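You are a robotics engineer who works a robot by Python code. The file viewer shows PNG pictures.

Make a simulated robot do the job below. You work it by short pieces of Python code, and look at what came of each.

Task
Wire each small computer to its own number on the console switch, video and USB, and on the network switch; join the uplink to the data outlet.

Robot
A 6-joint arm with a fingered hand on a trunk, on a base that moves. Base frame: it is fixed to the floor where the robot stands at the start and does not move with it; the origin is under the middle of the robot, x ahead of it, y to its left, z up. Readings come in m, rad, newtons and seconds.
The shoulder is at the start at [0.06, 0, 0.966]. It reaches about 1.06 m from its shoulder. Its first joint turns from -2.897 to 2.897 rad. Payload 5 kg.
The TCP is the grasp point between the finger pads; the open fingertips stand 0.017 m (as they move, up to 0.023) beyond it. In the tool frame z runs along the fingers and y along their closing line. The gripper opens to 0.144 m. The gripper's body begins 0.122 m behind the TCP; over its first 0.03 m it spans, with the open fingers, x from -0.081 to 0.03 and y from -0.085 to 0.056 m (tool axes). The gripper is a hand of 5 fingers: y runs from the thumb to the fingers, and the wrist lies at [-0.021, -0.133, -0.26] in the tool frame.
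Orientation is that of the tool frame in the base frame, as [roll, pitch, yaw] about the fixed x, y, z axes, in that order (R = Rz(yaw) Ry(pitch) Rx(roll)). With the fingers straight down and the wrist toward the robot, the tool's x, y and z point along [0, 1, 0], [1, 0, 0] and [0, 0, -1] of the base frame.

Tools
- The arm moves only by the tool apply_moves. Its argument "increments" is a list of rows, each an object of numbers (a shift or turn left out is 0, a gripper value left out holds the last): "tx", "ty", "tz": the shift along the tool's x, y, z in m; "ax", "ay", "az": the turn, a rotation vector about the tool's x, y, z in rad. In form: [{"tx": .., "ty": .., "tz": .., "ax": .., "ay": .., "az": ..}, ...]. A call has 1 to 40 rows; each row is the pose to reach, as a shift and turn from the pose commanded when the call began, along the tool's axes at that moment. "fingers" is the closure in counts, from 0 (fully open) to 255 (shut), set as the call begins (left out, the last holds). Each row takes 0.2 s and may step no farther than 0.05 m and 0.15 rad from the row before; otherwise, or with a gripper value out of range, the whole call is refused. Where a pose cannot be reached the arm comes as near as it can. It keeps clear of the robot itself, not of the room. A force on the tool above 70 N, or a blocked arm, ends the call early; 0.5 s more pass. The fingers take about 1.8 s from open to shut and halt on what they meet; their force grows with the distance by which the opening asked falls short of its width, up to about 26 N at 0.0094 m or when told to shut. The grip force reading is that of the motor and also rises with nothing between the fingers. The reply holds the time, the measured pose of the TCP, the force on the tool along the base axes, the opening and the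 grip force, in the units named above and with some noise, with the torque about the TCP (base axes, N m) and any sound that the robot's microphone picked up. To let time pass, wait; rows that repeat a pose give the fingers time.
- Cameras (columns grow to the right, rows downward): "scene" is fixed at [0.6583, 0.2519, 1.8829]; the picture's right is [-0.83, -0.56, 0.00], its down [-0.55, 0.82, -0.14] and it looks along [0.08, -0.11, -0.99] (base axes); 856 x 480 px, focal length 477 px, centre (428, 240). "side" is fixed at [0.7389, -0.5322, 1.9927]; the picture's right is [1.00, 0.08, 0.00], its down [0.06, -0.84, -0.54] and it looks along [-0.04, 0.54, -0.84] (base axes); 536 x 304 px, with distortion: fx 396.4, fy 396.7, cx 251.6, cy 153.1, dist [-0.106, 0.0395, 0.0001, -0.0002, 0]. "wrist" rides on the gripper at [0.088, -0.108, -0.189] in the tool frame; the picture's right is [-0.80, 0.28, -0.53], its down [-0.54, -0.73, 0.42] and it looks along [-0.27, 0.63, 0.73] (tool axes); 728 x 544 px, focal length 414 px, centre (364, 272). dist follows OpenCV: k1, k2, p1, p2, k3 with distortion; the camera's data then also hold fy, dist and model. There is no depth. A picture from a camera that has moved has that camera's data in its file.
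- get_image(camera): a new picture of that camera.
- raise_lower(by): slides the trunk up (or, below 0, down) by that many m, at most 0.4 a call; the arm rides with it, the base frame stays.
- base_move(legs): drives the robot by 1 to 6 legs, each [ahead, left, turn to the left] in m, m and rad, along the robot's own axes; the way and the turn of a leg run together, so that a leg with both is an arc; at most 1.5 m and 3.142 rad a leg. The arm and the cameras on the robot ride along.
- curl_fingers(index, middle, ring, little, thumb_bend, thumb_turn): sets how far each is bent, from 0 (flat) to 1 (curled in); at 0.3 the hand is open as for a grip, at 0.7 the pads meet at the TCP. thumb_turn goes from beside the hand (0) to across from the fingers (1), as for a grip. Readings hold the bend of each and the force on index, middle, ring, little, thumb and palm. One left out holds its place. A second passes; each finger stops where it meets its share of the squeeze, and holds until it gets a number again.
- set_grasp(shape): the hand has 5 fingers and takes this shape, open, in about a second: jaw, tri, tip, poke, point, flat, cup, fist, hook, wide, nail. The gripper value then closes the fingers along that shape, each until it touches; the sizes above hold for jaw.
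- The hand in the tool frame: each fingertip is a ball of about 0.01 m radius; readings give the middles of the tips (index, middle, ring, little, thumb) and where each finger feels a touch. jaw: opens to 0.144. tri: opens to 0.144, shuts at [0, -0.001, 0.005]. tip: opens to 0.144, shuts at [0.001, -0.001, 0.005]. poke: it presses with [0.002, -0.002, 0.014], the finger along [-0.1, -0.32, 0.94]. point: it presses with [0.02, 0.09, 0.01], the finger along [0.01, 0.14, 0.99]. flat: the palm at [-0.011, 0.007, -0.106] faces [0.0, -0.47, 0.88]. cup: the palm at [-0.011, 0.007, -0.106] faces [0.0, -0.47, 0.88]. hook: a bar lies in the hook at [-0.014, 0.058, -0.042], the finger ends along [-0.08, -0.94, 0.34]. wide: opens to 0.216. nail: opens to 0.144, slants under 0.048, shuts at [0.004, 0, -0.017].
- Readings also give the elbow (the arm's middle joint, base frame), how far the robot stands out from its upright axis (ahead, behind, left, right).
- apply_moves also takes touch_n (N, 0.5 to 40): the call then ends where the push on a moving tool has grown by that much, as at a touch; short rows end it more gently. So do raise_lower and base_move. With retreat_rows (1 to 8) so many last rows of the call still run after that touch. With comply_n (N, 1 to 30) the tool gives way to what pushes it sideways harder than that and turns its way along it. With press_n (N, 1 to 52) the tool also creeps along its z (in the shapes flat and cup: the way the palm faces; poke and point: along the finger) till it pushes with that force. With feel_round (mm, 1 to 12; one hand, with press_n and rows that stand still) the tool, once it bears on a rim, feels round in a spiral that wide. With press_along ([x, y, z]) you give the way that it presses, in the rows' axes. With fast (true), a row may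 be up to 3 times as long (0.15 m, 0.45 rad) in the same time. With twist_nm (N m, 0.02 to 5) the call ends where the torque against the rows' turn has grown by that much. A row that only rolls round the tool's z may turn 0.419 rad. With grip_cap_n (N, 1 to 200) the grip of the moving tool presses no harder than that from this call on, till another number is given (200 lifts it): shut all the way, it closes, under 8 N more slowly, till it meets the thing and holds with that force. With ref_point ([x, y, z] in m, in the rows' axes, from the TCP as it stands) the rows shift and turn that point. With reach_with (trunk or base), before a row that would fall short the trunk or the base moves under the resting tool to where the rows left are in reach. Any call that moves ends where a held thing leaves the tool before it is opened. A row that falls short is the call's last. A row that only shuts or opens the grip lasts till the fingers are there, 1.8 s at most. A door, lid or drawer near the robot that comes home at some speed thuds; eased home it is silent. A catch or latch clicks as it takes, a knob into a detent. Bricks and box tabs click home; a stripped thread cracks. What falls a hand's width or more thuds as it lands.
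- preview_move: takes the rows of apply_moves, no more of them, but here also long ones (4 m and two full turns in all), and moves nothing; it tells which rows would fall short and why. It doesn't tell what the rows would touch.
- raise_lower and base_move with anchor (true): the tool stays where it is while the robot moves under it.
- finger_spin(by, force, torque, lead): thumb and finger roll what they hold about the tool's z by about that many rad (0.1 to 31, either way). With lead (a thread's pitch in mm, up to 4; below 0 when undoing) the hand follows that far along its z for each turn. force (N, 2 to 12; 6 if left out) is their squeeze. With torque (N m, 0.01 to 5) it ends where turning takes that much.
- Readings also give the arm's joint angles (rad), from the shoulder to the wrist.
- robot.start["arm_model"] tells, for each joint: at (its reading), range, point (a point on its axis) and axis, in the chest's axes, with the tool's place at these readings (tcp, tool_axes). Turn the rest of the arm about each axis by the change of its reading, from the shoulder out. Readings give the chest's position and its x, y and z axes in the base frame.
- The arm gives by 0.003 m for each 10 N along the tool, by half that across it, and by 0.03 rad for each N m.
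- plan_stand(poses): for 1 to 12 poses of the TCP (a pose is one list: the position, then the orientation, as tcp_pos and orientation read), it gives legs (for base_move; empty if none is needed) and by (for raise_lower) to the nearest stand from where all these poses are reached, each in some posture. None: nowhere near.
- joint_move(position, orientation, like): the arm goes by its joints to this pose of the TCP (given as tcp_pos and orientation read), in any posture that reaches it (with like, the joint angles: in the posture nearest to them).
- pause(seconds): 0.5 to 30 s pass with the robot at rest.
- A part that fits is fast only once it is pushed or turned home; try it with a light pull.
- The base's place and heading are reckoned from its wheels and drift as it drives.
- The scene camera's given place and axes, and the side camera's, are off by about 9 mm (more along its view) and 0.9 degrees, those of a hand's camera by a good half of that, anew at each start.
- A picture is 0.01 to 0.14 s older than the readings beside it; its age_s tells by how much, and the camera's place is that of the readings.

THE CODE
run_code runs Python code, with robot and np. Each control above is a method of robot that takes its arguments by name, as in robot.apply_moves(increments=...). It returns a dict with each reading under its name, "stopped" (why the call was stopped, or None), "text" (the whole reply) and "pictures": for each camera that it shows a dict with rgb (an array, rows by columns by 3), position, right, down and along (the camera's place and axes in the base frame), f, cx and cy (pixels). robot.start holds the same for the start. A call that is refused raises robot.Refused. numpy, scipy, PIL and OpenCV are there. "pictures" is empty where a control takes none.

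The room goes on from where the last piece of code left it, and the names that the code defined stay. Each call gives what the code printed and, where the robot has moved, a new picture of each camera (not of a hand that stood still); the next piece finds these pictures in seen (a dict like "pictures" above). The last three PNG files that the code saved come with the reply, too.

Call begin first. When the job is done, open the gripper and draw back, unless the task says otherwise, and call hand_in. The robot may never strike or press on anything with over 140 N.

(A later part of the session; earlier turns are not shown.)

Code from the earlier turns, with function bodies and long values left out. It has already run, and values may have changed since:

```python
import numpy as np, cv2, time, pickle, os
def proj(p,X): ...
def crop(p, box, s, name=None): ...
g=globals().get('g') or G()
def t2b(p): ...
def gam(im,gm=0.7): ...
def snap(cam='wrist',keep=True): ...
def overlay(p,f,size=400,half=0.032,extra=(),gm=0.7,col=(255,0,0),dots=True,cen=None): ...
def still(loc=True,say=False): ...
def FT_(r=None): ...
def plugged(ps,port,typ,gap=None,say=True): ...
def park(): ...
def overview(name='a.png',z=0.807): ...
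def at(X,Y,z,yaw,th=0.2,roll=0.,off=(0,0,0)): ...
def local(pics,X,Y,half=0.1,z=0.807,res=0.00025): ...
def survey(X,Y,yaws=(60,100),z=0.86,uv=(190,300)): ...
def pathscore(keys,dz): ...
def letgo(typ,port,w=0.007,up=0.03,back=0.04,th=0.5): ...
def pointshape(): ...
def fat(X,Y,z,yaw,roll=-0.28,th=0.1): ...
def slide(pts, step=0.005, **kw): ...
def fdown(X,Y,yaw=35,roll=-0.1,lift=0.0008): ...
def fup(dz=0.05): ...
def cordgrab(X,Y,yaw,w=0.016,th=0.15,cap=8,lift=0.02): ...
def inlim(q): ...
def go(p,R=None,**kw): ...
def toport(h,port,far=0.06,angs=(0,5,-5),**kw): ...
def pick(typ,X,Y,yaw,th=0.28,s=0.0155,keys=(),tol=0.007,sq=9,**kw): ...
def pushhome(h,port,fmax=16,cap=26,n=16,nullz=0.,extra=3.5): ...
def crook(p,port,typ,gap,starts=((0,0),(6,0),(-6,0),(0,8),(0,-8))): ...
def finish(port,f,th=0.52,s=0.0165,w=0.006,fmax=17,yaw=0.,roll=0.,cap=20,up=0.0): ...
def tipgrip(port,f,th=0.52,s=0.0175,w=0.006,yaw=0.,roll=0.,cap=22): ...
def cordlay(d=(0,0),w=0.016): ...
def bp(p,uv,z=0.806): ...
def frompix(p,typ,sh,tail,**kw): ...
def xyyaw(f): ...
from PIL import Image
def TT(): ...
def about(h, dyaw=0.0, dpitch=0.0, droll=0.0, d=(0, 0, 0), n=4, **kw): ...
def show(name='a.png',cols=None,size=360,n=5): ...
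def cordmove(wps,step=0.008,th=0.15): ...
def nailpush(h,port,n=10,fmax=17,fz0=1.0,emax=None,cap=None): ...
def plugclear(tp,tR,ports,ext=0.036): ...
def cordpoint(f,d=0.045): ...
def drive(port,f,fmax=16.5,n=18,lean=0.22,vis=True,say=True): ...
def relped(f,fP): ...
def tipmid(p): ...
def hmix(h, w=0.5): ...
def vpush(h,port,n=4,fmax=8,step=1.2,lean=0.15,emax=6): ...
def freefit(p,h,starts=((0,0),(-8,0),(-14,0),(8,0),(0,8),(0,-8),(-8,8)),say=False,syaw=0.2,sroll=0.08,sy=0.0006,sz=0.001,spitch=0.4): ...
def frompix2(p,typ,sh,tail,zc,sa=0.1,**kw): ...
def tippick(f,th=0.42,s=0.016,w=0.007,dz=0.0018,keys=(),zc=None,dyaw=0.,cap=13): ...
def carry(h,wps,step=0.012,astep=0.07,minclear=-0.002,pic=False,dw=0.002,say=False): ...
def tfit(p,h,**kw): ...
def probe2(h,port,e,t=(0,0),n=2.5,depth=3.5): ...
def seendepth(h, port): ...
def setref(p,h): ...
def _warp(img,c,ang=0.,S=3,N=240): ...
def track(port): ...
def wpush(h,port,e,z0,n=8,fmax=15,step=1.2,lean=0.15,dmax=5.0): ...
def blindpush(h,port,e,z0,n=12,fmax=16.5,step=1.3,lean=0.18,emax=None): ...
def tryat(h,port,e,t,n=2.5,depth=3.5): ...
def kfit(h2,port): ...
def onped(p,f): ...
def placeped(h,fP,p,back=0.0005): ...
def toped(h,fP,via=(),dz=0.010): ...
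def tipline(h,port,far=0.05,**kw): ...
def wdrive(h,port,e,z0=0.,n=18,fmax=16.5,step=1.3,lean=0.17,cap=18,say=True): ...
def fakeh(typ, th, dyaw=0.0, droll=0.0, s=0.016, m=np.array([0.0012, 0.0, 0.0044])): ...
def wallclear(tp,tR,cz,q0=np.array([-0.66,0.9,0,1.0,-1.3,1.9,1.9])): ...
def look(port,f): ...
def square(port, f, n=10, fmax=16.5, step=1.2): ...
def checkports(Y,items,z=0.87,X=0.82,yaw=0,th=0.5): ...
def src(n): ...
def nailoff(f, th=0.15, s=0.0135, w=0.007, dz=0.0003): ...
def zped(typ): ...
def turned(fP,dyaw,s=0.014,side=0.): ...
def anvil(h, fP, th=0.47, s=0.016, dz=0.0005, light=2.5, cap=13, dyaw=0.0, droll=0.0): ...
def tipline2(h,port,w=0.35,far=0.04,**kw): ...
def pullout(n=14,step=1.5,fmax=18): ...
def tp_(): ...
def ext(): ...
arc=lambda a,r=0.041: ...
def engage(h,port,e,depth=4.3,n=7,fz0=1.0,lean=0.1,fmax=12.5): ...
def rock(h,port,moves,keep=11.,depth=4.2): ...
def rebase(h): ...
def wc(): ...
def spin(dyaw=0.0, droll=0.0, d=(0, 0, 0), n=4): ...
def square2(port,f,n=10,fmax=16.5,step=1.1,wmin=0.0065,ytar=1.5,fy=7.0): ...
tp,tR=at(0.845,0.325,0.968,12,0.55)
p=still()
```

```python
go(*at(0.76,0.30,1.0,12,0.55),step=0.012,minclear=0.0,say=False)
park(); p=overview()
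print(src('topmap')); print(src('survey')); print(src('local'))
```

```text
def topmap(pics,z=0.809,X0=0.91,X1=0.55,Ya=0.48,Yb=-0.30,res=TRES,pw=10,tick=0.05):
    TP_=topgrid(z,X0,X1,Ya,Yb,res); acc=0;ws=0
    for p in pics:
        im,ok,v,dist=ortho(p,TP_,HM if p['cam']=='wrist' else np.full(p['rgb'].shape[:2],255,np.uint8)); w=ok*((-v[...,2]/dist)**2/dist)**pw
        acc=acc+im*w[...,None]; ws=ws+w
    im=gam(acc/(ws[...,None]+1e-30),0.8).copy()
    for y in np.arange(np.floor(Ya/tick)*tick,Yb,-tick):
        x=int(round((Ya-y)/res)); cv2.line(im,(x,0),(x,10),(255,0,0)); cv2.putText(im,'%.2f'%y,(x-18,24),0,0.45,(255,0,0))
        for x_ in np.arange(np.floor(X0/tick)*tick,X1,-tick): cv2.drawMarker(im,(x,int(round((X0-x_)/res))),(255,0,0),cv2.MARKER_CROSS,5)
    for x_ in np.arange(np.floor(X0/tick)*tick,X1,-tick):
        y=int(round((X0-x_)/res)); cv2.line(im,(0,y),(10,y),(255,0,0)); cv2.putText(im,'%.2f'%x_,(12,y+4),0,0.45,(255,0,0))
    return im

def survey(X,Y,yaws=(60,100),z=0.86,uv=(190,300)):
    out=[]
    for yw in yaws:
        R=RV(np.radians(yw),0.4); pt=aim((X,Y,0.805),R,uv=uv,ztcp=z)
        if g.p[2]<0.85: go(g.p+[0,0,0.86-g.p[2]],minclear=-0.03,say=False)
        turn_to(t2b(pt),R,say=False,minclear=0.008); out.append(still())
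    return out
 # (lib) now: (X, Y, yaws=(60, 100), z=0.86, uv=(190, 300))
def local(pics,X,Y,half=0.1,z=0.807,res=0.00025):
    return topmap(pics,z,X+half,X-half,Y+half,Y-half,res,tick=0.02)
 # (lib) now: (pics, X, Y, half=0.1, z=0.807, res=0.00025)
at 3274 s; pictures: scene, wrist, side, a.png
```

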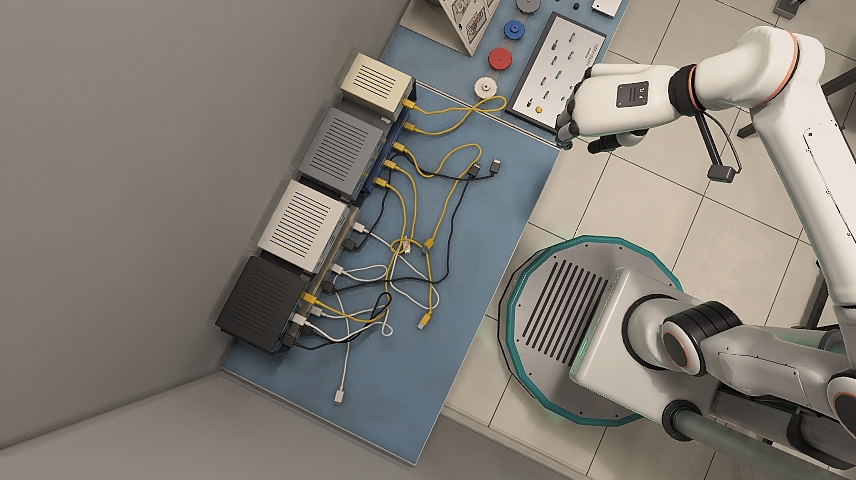

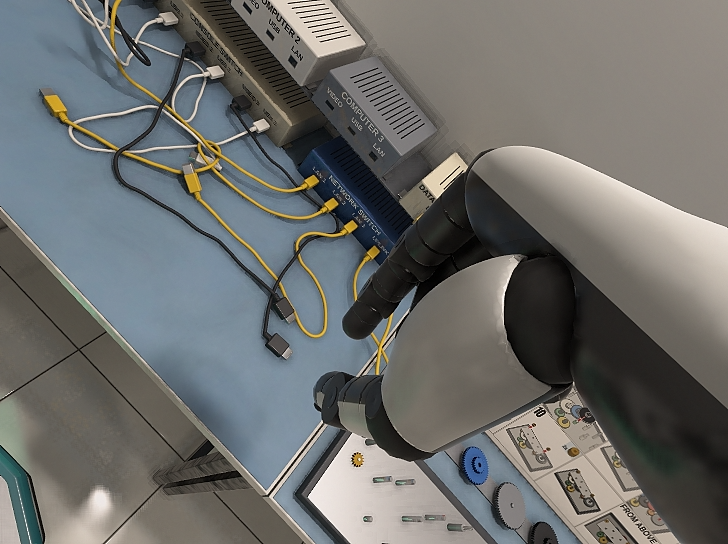

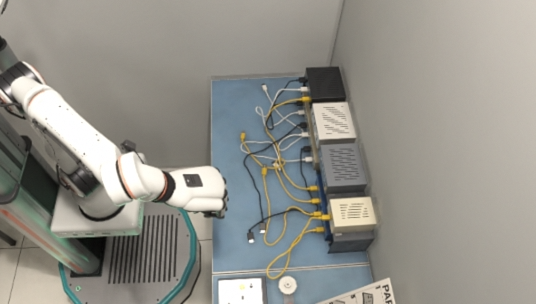

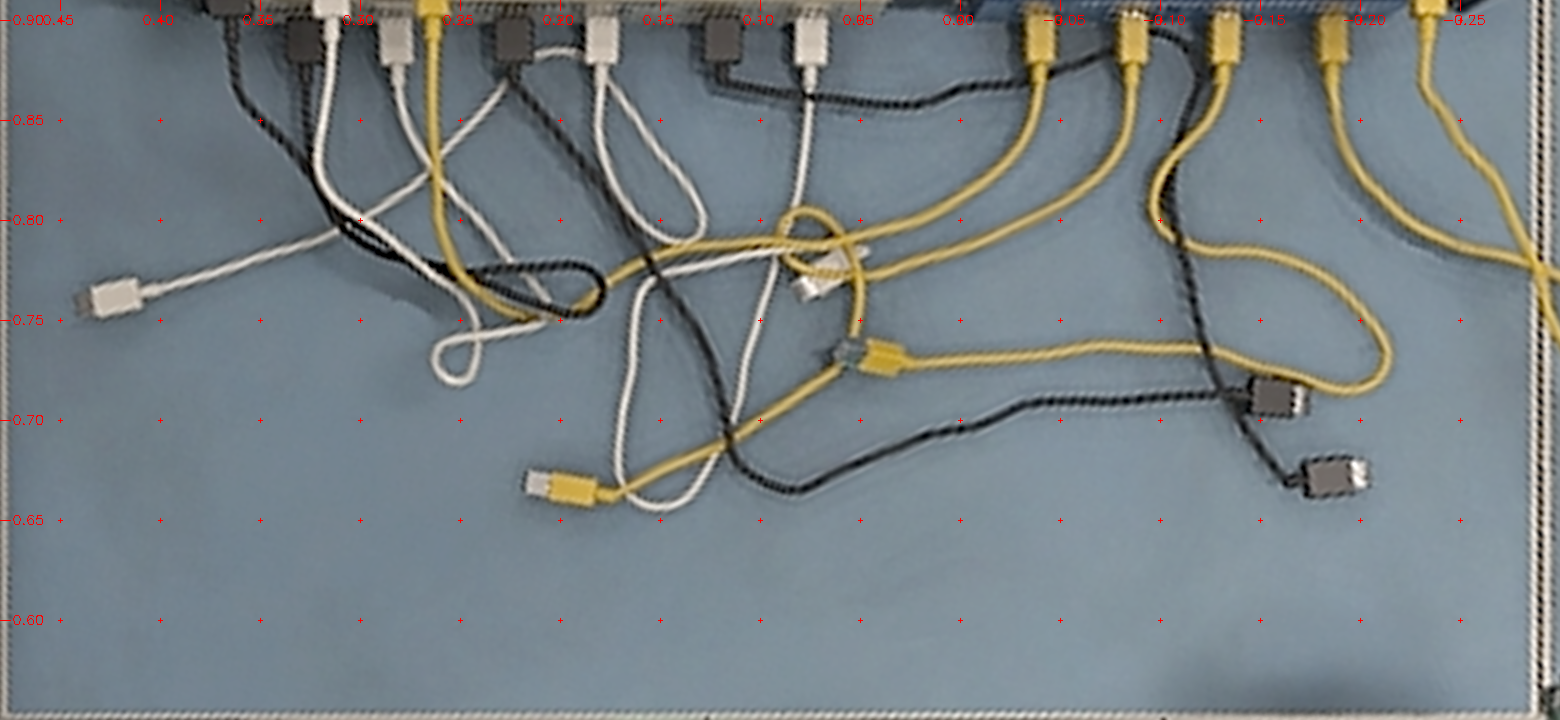

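```python
for n in ['pointshape','fdown','slide','fup','cordgrab','cordmove','cordlay','trunk_for','pathscore','graspose','hoverplug','grab']:
    try:
        print(src(n))
    except Exception as ex:
        print(n, ex)
```

```text
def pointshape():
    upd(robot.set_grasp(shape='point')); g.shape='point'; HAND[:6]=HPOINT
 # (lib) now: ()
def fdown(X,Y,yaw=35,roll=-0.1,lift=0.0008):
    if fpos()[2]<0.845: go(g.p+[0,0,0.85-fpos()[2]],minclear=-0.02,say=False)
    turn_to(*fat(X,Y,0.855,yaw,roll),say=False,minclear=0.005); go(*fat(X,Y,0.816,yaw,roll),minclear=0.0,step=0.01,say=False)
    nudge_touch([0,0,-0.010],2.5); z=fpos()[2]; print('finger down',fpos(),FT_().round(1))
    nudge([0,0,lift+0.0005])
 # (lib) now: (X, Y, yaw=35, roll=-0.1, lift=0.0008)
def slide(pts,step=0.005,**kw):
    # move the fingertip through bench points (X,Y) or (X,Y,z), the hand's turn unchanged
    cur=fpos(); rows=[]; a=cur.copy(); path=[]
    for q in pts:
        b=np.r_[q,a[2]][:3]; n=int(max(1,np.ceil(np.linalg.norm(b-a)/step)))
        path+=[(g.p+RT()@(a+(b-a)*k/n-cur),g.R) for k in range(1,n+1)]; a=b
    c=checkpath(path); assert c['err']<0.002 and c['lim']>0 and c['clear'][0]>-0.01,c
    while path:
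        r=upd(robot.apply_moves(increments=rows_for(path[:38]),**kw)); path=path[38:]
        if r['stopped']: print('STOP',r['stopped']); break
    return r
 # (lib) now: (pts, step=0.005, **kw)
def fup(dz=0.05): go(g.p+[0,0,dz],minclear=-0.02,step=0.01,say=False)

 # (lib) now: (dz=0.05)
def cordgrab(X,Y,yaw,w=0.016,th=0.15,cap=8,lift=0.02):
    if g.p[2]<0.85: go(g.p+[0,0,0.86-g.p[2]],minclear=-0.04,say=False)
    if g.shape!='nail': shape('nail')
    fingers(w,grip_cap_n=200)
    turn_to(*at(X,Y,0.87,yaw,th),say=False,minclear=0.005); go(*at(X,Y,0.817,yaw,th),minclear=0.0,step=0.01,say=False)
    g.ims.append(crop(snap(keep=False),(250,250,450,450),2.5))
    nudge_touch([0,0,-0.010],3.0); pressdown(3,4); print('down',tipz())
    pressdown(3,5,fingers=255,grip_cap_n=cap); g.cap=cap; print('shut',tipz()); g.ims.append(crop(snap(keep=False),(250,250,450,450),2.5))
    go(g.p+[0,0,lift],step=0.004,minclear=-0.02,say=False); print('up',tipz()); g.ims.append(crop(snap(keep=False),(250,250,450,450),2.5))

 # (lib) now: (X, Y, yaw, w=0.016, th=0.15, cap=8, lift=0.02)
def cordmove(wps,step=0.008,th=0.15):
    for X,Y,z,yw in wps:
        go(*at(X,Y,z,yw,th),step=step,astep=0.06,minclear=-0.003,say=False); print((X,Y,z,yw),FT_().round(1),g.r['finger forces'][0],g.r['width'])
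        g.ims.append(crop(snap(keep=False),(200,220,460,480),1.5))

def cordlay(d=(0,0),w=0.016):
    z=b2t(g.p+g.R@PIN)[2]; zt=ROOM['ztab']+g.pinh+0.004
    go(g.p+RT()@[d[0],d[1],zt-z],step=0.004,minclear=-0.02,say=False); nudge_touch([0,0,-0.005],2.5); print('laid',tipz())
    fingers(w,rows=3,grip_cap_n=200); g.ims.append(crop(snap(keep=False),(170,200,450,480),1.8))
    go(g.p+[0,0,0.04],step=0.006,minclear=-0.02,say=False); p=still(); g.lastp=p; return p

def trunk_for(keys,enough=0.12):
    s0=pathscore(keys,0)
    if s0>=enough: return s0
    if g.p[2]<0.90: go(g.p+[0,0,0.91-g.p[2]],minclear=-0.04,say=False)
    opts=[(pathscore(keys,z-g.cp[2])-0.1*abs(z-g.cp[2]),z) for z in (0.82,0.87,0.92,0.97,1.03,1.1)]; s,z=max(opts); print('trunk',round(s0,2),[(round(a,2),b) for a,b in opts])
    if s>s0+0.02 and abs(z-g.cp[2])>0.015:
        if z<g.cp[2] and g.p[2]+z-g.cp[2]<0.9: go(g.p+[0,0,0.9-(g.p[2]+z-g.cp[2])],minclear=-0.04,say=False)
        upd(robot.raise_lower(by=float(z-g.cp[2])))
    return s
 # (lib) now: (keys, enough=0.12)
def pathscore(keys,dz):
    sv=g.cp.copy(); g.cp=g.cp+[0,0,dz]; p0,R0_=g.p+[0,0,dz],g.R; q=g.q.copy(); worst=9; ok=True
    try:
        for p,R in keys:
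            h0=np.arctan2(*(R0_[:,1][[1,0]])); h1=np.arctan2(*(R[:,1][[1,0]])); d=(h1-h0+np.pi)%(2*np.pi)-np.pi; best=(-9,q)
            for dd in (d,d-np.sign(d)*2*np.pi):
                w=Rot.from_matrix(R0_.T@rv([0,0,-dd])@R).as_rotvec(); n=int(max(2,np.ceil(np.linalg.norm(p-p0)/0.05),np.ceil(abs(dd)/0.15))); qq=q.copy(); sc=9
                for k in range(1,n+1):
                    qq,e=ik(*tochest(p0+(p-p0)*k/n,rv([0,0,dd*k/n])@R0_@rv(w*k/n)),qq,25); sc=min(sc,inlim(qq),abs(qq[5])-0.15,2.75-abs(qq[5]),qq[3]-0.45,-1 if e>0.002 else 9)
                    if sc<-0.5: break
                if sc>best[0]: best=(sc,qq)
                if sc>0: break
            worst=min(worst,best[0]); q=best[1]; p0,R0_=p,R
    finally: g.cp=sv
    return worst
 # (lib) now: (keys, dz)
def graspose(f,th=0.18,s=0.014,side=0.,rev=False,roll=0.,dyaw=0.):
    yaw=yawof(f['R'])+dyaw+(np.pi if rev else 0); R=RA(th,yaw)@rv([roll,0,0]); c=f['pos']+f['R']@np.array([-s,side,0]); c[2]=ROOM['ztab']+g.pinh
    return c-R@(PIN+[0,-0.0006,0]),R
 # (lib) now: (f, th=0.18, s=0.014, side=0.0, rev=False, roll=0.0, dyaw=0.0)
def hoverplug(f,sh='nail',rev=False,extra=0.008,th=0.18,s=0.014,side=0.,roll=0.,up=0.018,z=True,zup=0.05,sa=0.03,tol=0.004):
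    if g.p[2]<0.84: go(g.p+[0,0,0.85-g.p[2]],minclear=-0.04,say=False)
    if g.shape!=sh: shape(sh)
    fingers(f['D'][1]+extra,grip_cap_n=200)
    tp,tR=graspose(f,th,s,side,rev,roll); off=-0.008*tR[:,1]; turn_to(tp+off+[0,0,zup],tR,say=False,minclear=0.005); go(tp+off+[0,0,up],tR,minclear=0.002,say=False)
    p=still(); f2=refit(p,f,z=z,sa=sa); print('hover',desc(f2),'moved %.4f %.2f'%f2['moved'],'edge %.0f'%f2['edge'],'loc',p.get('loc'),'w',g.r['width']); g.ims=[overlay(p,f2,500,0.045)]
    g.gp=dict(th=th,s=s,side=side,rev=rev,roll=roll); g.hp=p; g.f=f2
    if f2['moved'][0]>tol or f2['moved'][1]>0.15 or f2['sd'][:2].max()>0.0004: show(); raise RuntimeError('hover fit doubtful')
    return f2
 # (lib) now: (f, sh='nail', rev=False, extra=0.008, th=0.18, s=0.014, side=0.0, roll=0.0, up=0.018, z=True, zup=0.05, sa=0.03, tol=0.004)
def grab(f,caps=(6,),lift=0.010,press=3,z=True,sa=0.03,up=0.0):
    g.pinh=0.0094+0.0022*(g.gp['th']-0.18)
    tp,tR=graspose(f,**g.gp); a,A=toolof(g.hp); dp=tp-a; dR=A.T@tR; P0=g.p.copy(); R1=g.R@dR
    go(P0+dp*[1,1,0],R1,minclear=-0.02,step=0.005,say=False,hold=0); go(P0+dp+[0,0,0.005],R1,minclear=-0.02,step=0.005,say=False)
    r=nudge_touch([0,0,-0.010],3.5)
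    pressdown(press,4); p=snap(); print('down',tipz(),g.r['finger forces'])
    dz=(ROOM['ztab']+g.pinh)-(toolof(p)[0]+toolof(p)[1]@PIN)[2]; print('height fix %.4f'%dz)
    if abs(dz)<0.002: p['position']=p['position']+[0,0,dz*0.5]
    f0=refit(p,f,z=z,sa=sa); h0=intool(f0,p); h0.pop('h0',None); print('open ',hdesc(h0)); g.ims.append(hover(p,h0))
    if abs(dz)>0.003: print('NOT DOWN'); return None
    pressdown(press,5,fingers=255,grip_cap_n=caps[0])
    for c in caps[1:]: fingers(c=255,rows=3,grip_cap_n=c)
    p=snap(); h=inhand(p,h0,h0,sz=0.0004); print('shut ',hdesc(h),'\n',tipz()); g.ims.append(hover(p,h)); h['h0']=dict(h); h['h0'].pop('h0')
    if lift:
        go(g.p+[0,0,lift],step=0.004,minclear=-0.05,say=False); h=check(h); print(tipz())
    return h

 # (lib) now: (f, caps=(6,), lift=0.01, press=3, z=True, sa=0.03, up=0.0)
at 3274 s; pictures: none, as the robot has not moved
```

```python
ps=survey(0.75,0.06,yaws=(60,110),z=0.90)
Image.fromarray(local(ps,0.75,0.07,half=0.12,res=0.00025)).save('a.png')
ims=[]
for p in ps:
    uv=proj(p,t2b((0.765,0.06,0.808))); ims.append(np.asarray(crop(p,(uv[0]-90,uv[1]-90,uv[0]+90,uv[1]+90),4)))
Image.fromarray(np.hstack(ims)).save('b.png')
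```

```text
at 3281 s; pictures: scene, wrist, side, a.png, b.png
```

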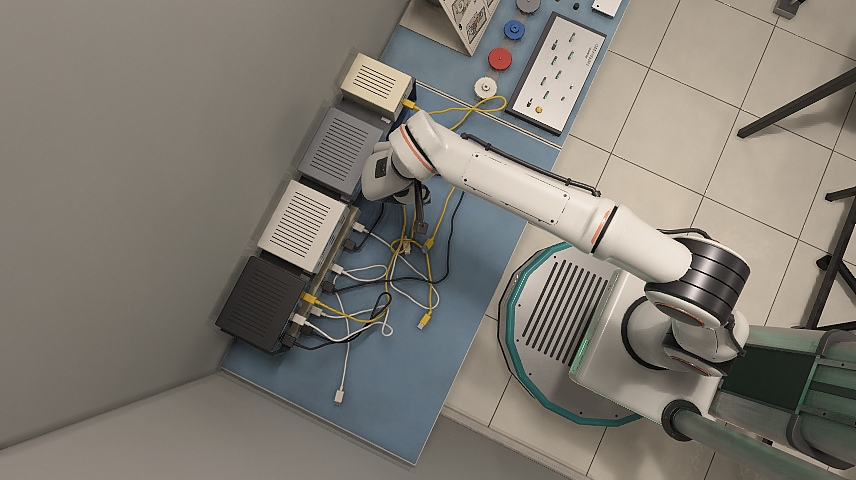

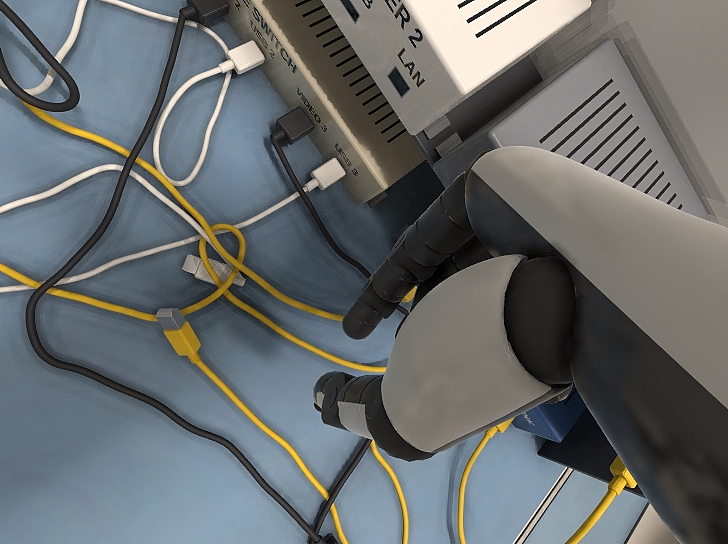

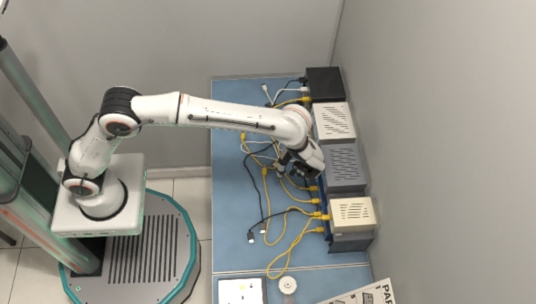

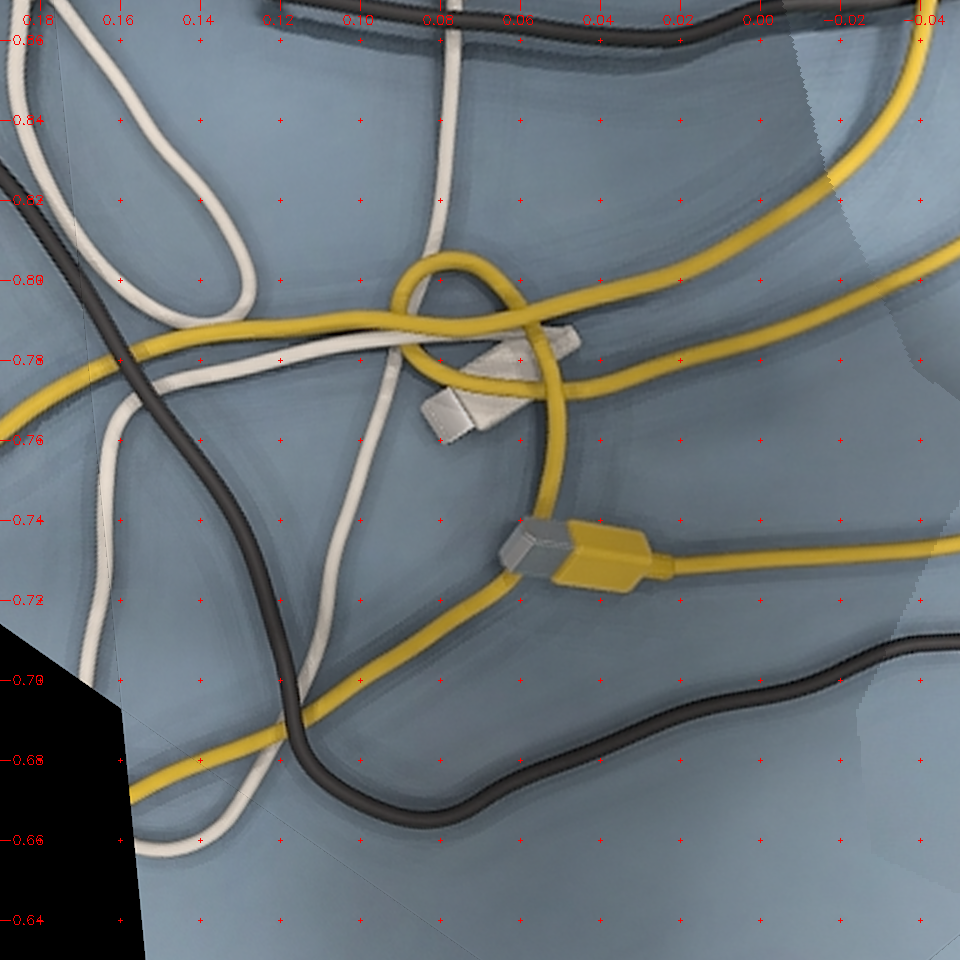

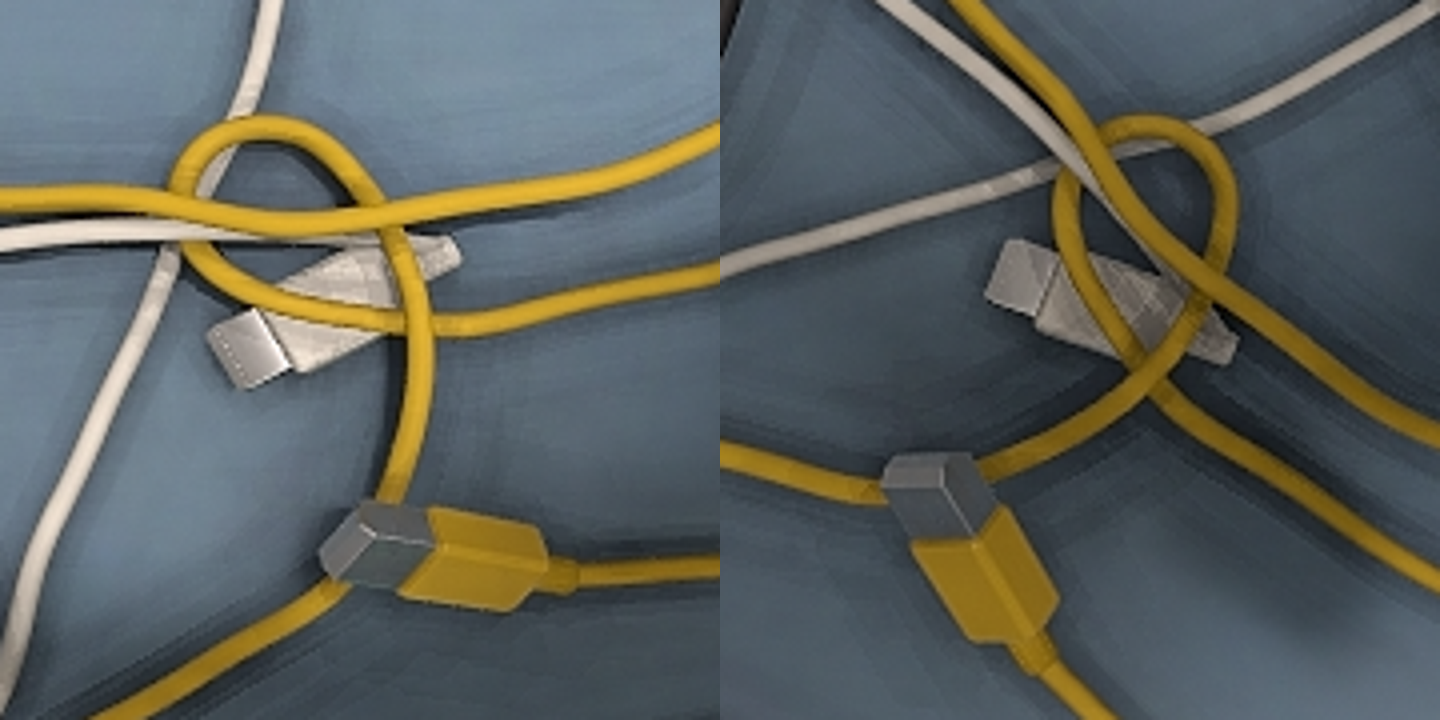

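```python
go(*at(0.68,-0.03,0.93,50,0.3),step=0.015,minclear=0.0,say=False)
pointshape()
p=still()
Image.fromarray(local([p],0.70,-0.10,half=0.12,res=0.0003)).save('a.png')
for yw in (-5,20,35,60):
    print(yw,[round(pathscore([fat(0.724,-0.085,0.855,yw,-0.1),fat(0.724,-0.085,0.805,yw,-0.1),fat(0.585,-0.04,0.805,yw,-0.1)],dz),2) for dz in (0,-0.06)])
```

```text
-5 [0.24, 0.23]
20 [0.1, 0.16]
35 [-0.08, -0.01]
60 [-0.31, -0.34]
at 3287 s; pictures: scene, wrist, side, a.png
```

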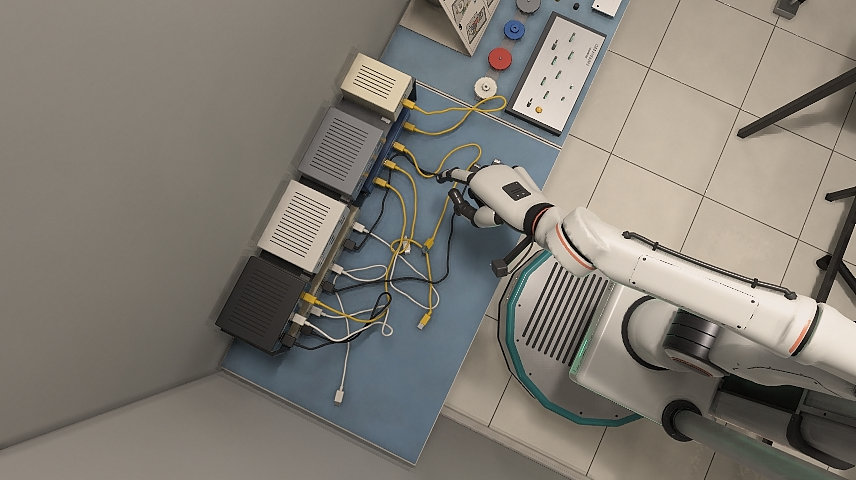

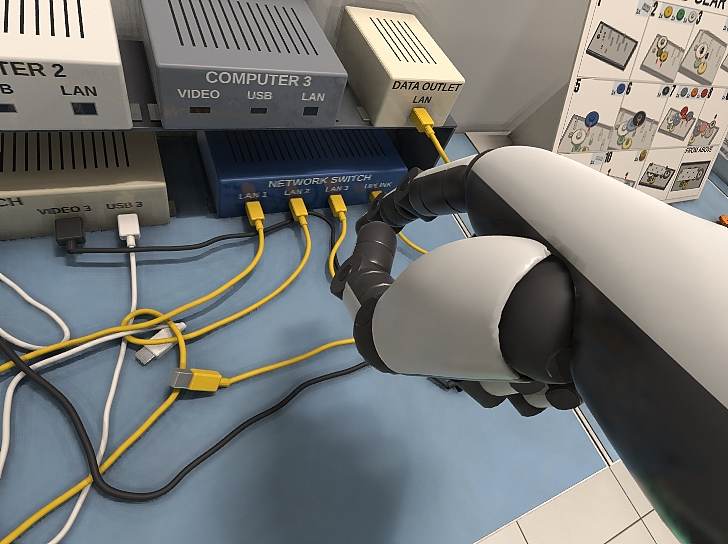

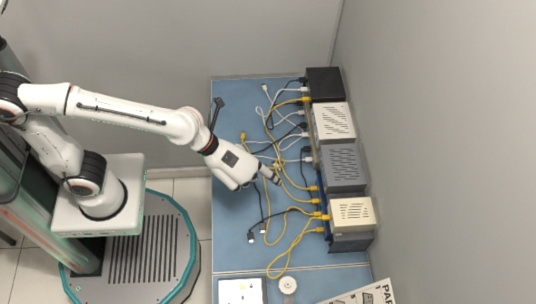

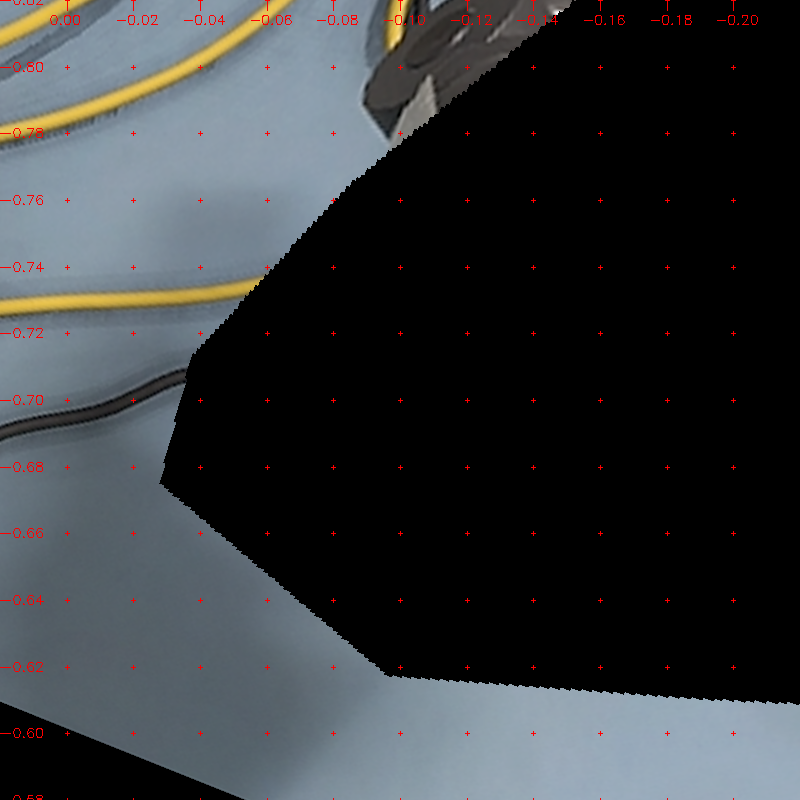

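```python
fdown(0.7225,-0.08,yaw=-5)
g.ims.append(crop(snap(keep=False),(200,100,500,400),1.5))
slide([(0.66,-0.075)]); g.ims.append(crop(snap(keep=False),(200,100,500,400),1.5)); print(FT_().round(1))
slide([(0.60,-0.045),(0.585,-0.03)]); g.ims.append(crop(snap(keep=False),(200,100,500,400),1.5)); print(FT_().round(1))
show('b.png')
fup(0.08)
p=overview()
```

```text
finger down [ 0.7244 -0.08    0.8094] [-0.4 -1.3  0.8]
[0.6 0.1 1.4]
[-0.1 -0.1  1.3]
at 3305 s; pictures: scene, wrist, side, b.png, a.png
```

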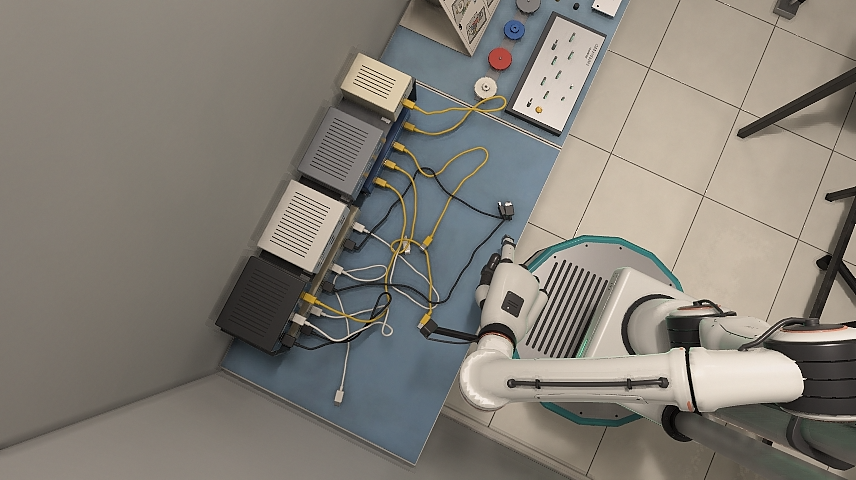

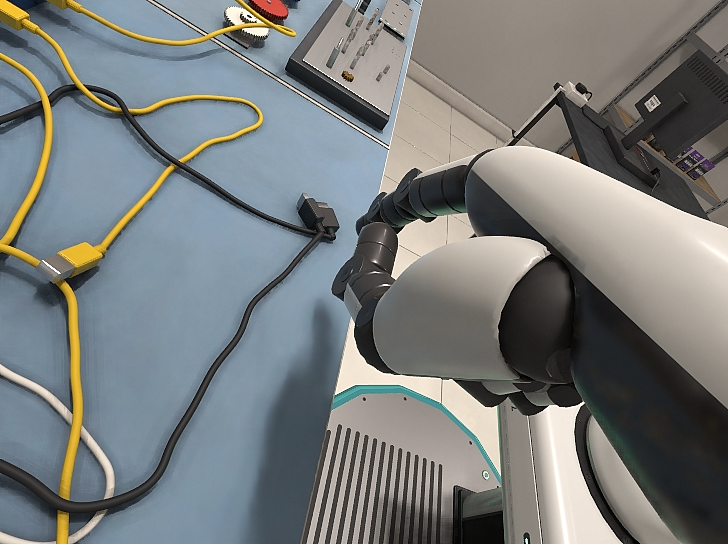

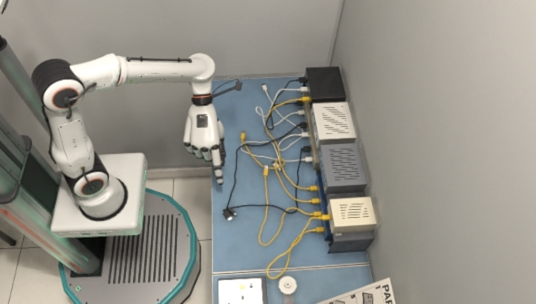

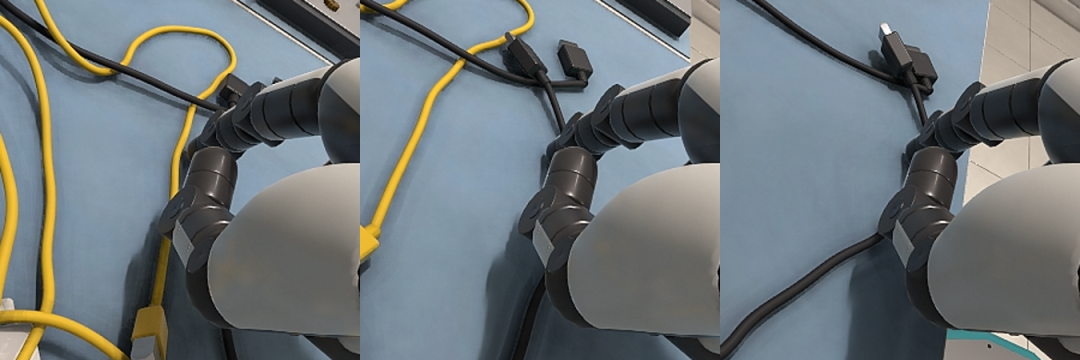

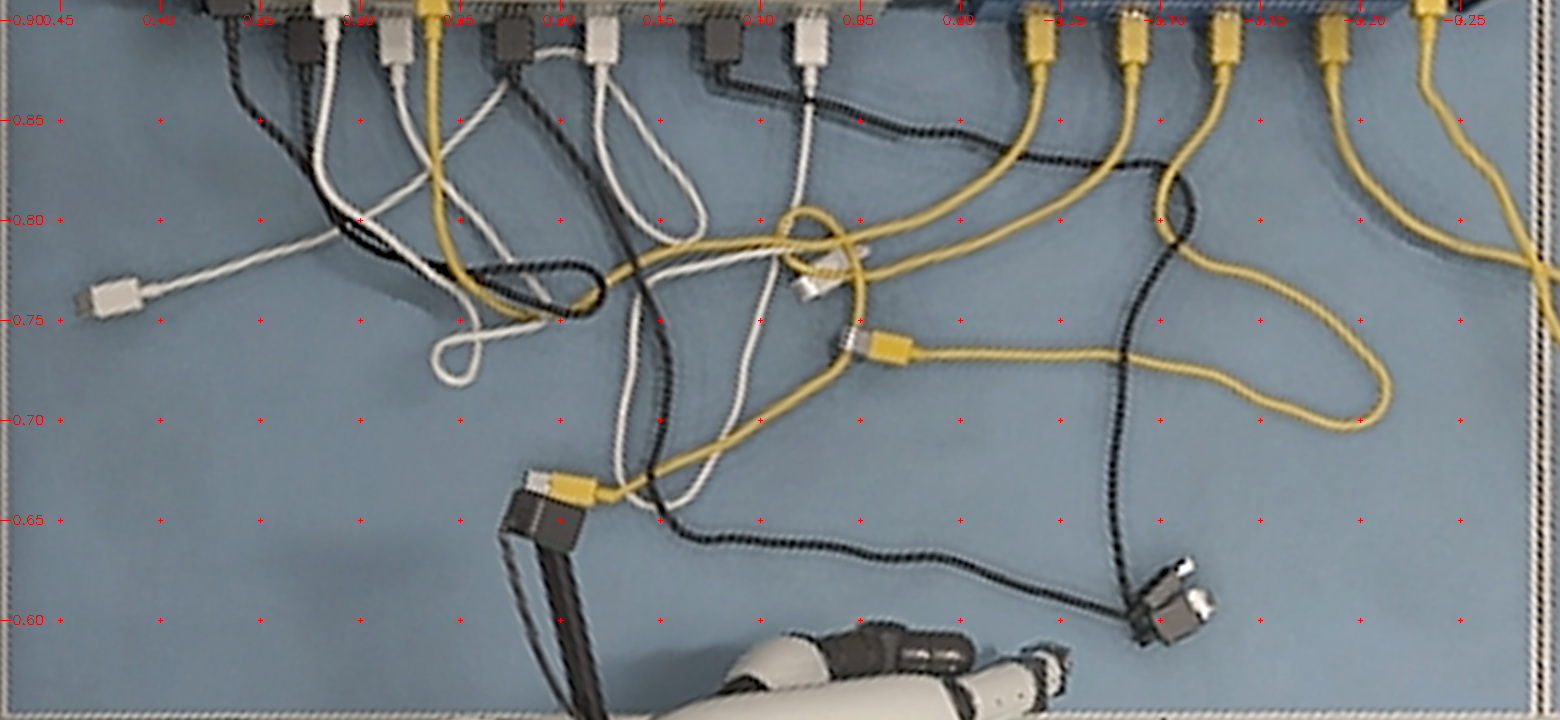

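```python
p1=still()
go(*fat(0.62,-0.17,0.88,-5,-0.1),step=0.012,minclear=0.0,say=False); p2=still()
ims=[]
for p in (p1,p2):
    uv=proj(p,t2b((0.61,-0.10,0.808))); ims.append(np.asarray(crop(p,(uv[0]-70,uv[1]-70,uv[0]+70,uv[1]+70),5)))
Image.fromarray(np.hstack([gam(i,0.7) for i in ims])).save('b.png')
Image.fromarray(local([p2],0.72,-0.09,half=0.16,res=0.00035)).save('a.png')
```

```text
at 3309 s; pictures: scene, wrist, side, b.png, a.png
```

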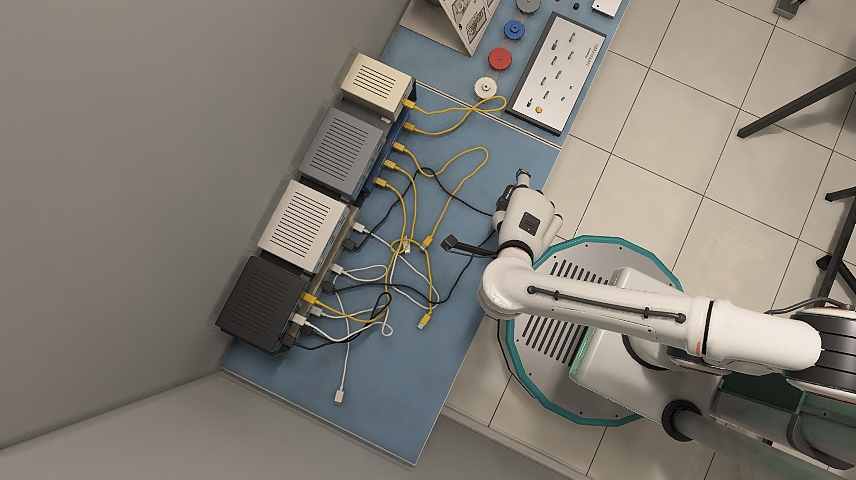

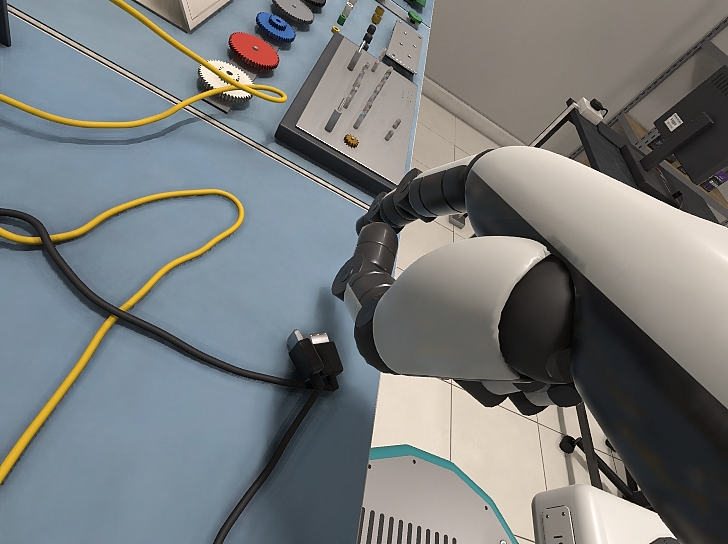

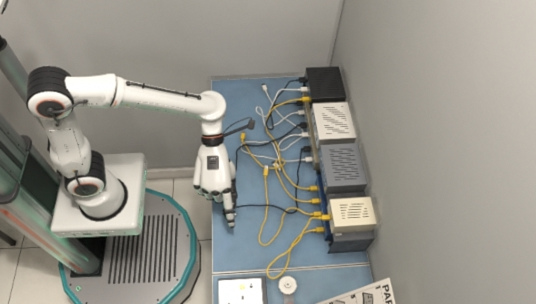

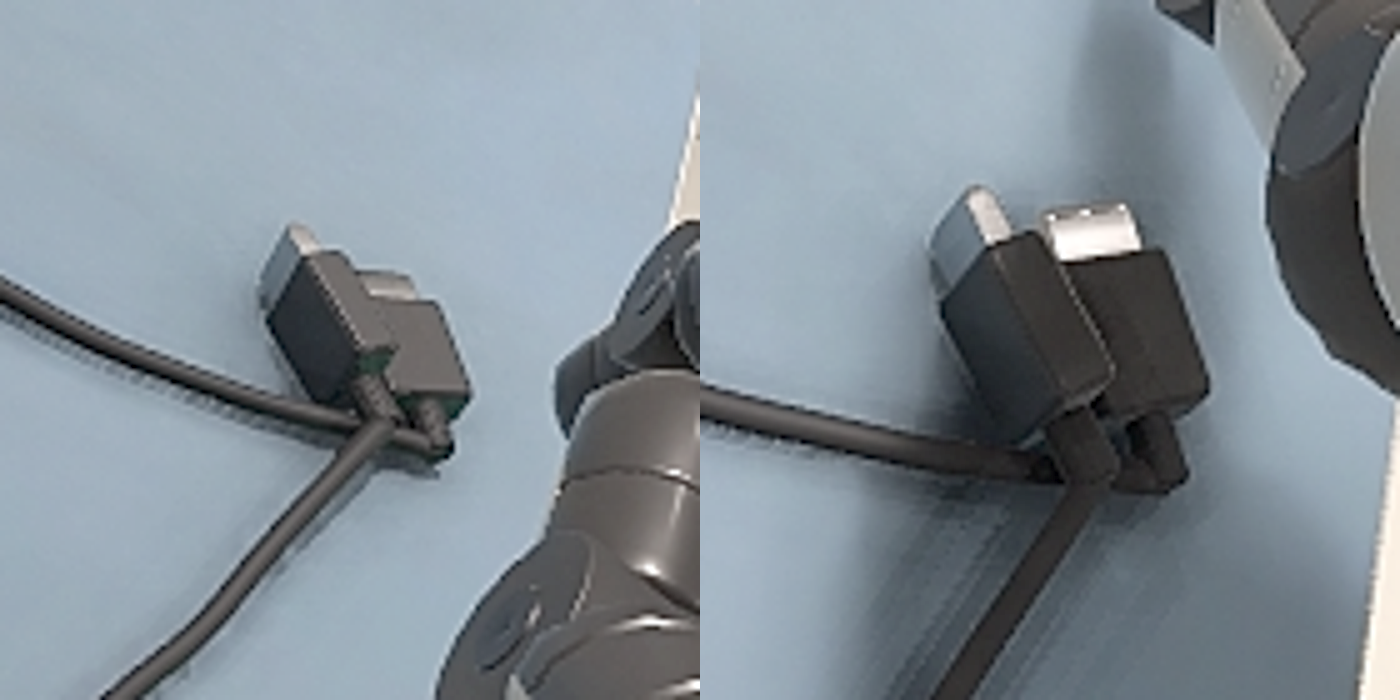

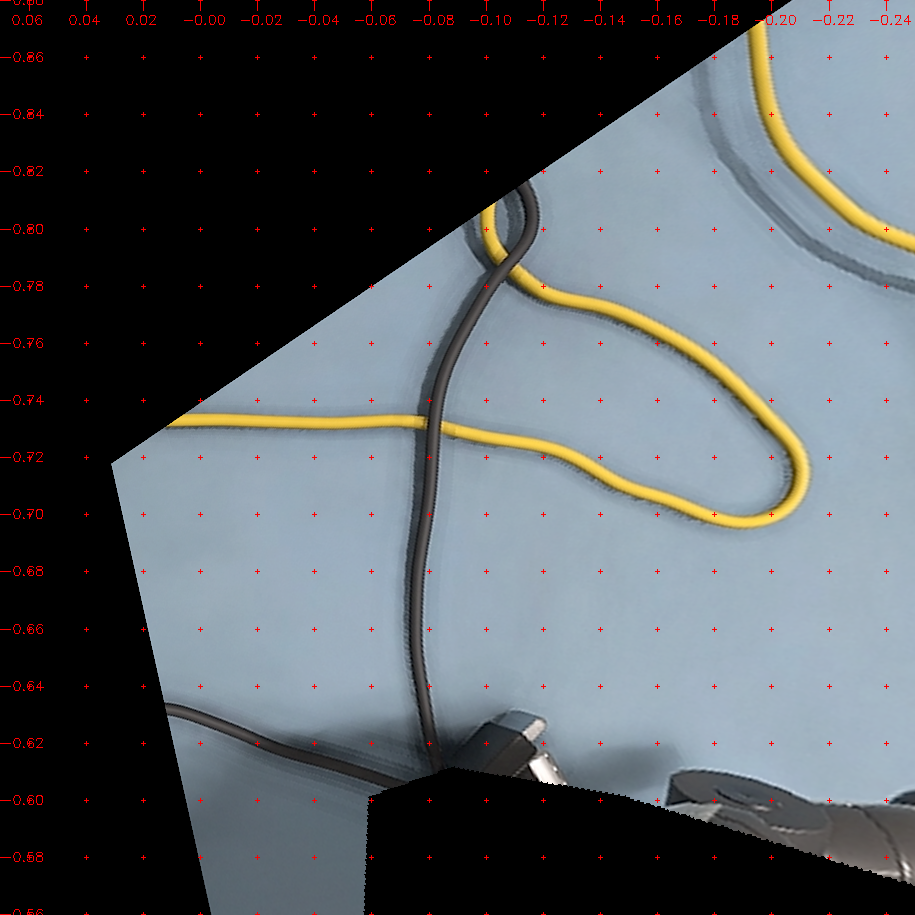

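```python
go(g.p+[0,0,0.03],say=False)
Image.fromarray(local([p1],0.64,-0.02,half=0.09,res=0.00025)).save('a.png')
print(g.cp)
for yw in (72,-108):
    keys=[at(0.617,-0.03,0.87,yw,0.15),at(0.617,-0.03,0.81,yw,0.15),at(0.60,0.0,0.92,yw,0.15),at(0.60,0.2,0.95,yw+20,0.15),at(0.62,0.36,0.9,yw+40,0.15),at(0.64,0.32,0.82,yw+40,0.15)]
    print(yw,[(z,round(pathscore(keys,z-g.cp[2]),2)) for z in (0.82,0.87,0.92,0.97,1.03,1.1)])
```

```text
[0.1179 0.009  0.9499]
72 [(0.82, -0.04), (0.87, -0.04), (0.92, -0.03), (0.97, 0.02), (1.03, np.float64(-0.1)), (1.1, -0.42)]
-108 [(0.82, -1.39), (0.87, -1), (0.92, -1), (0.97, -0.59), (1.03, np.float64(-0.0)), (1.1, 0.07)]
at 3310 s; pictures: scene, wrist, side, a.png
```

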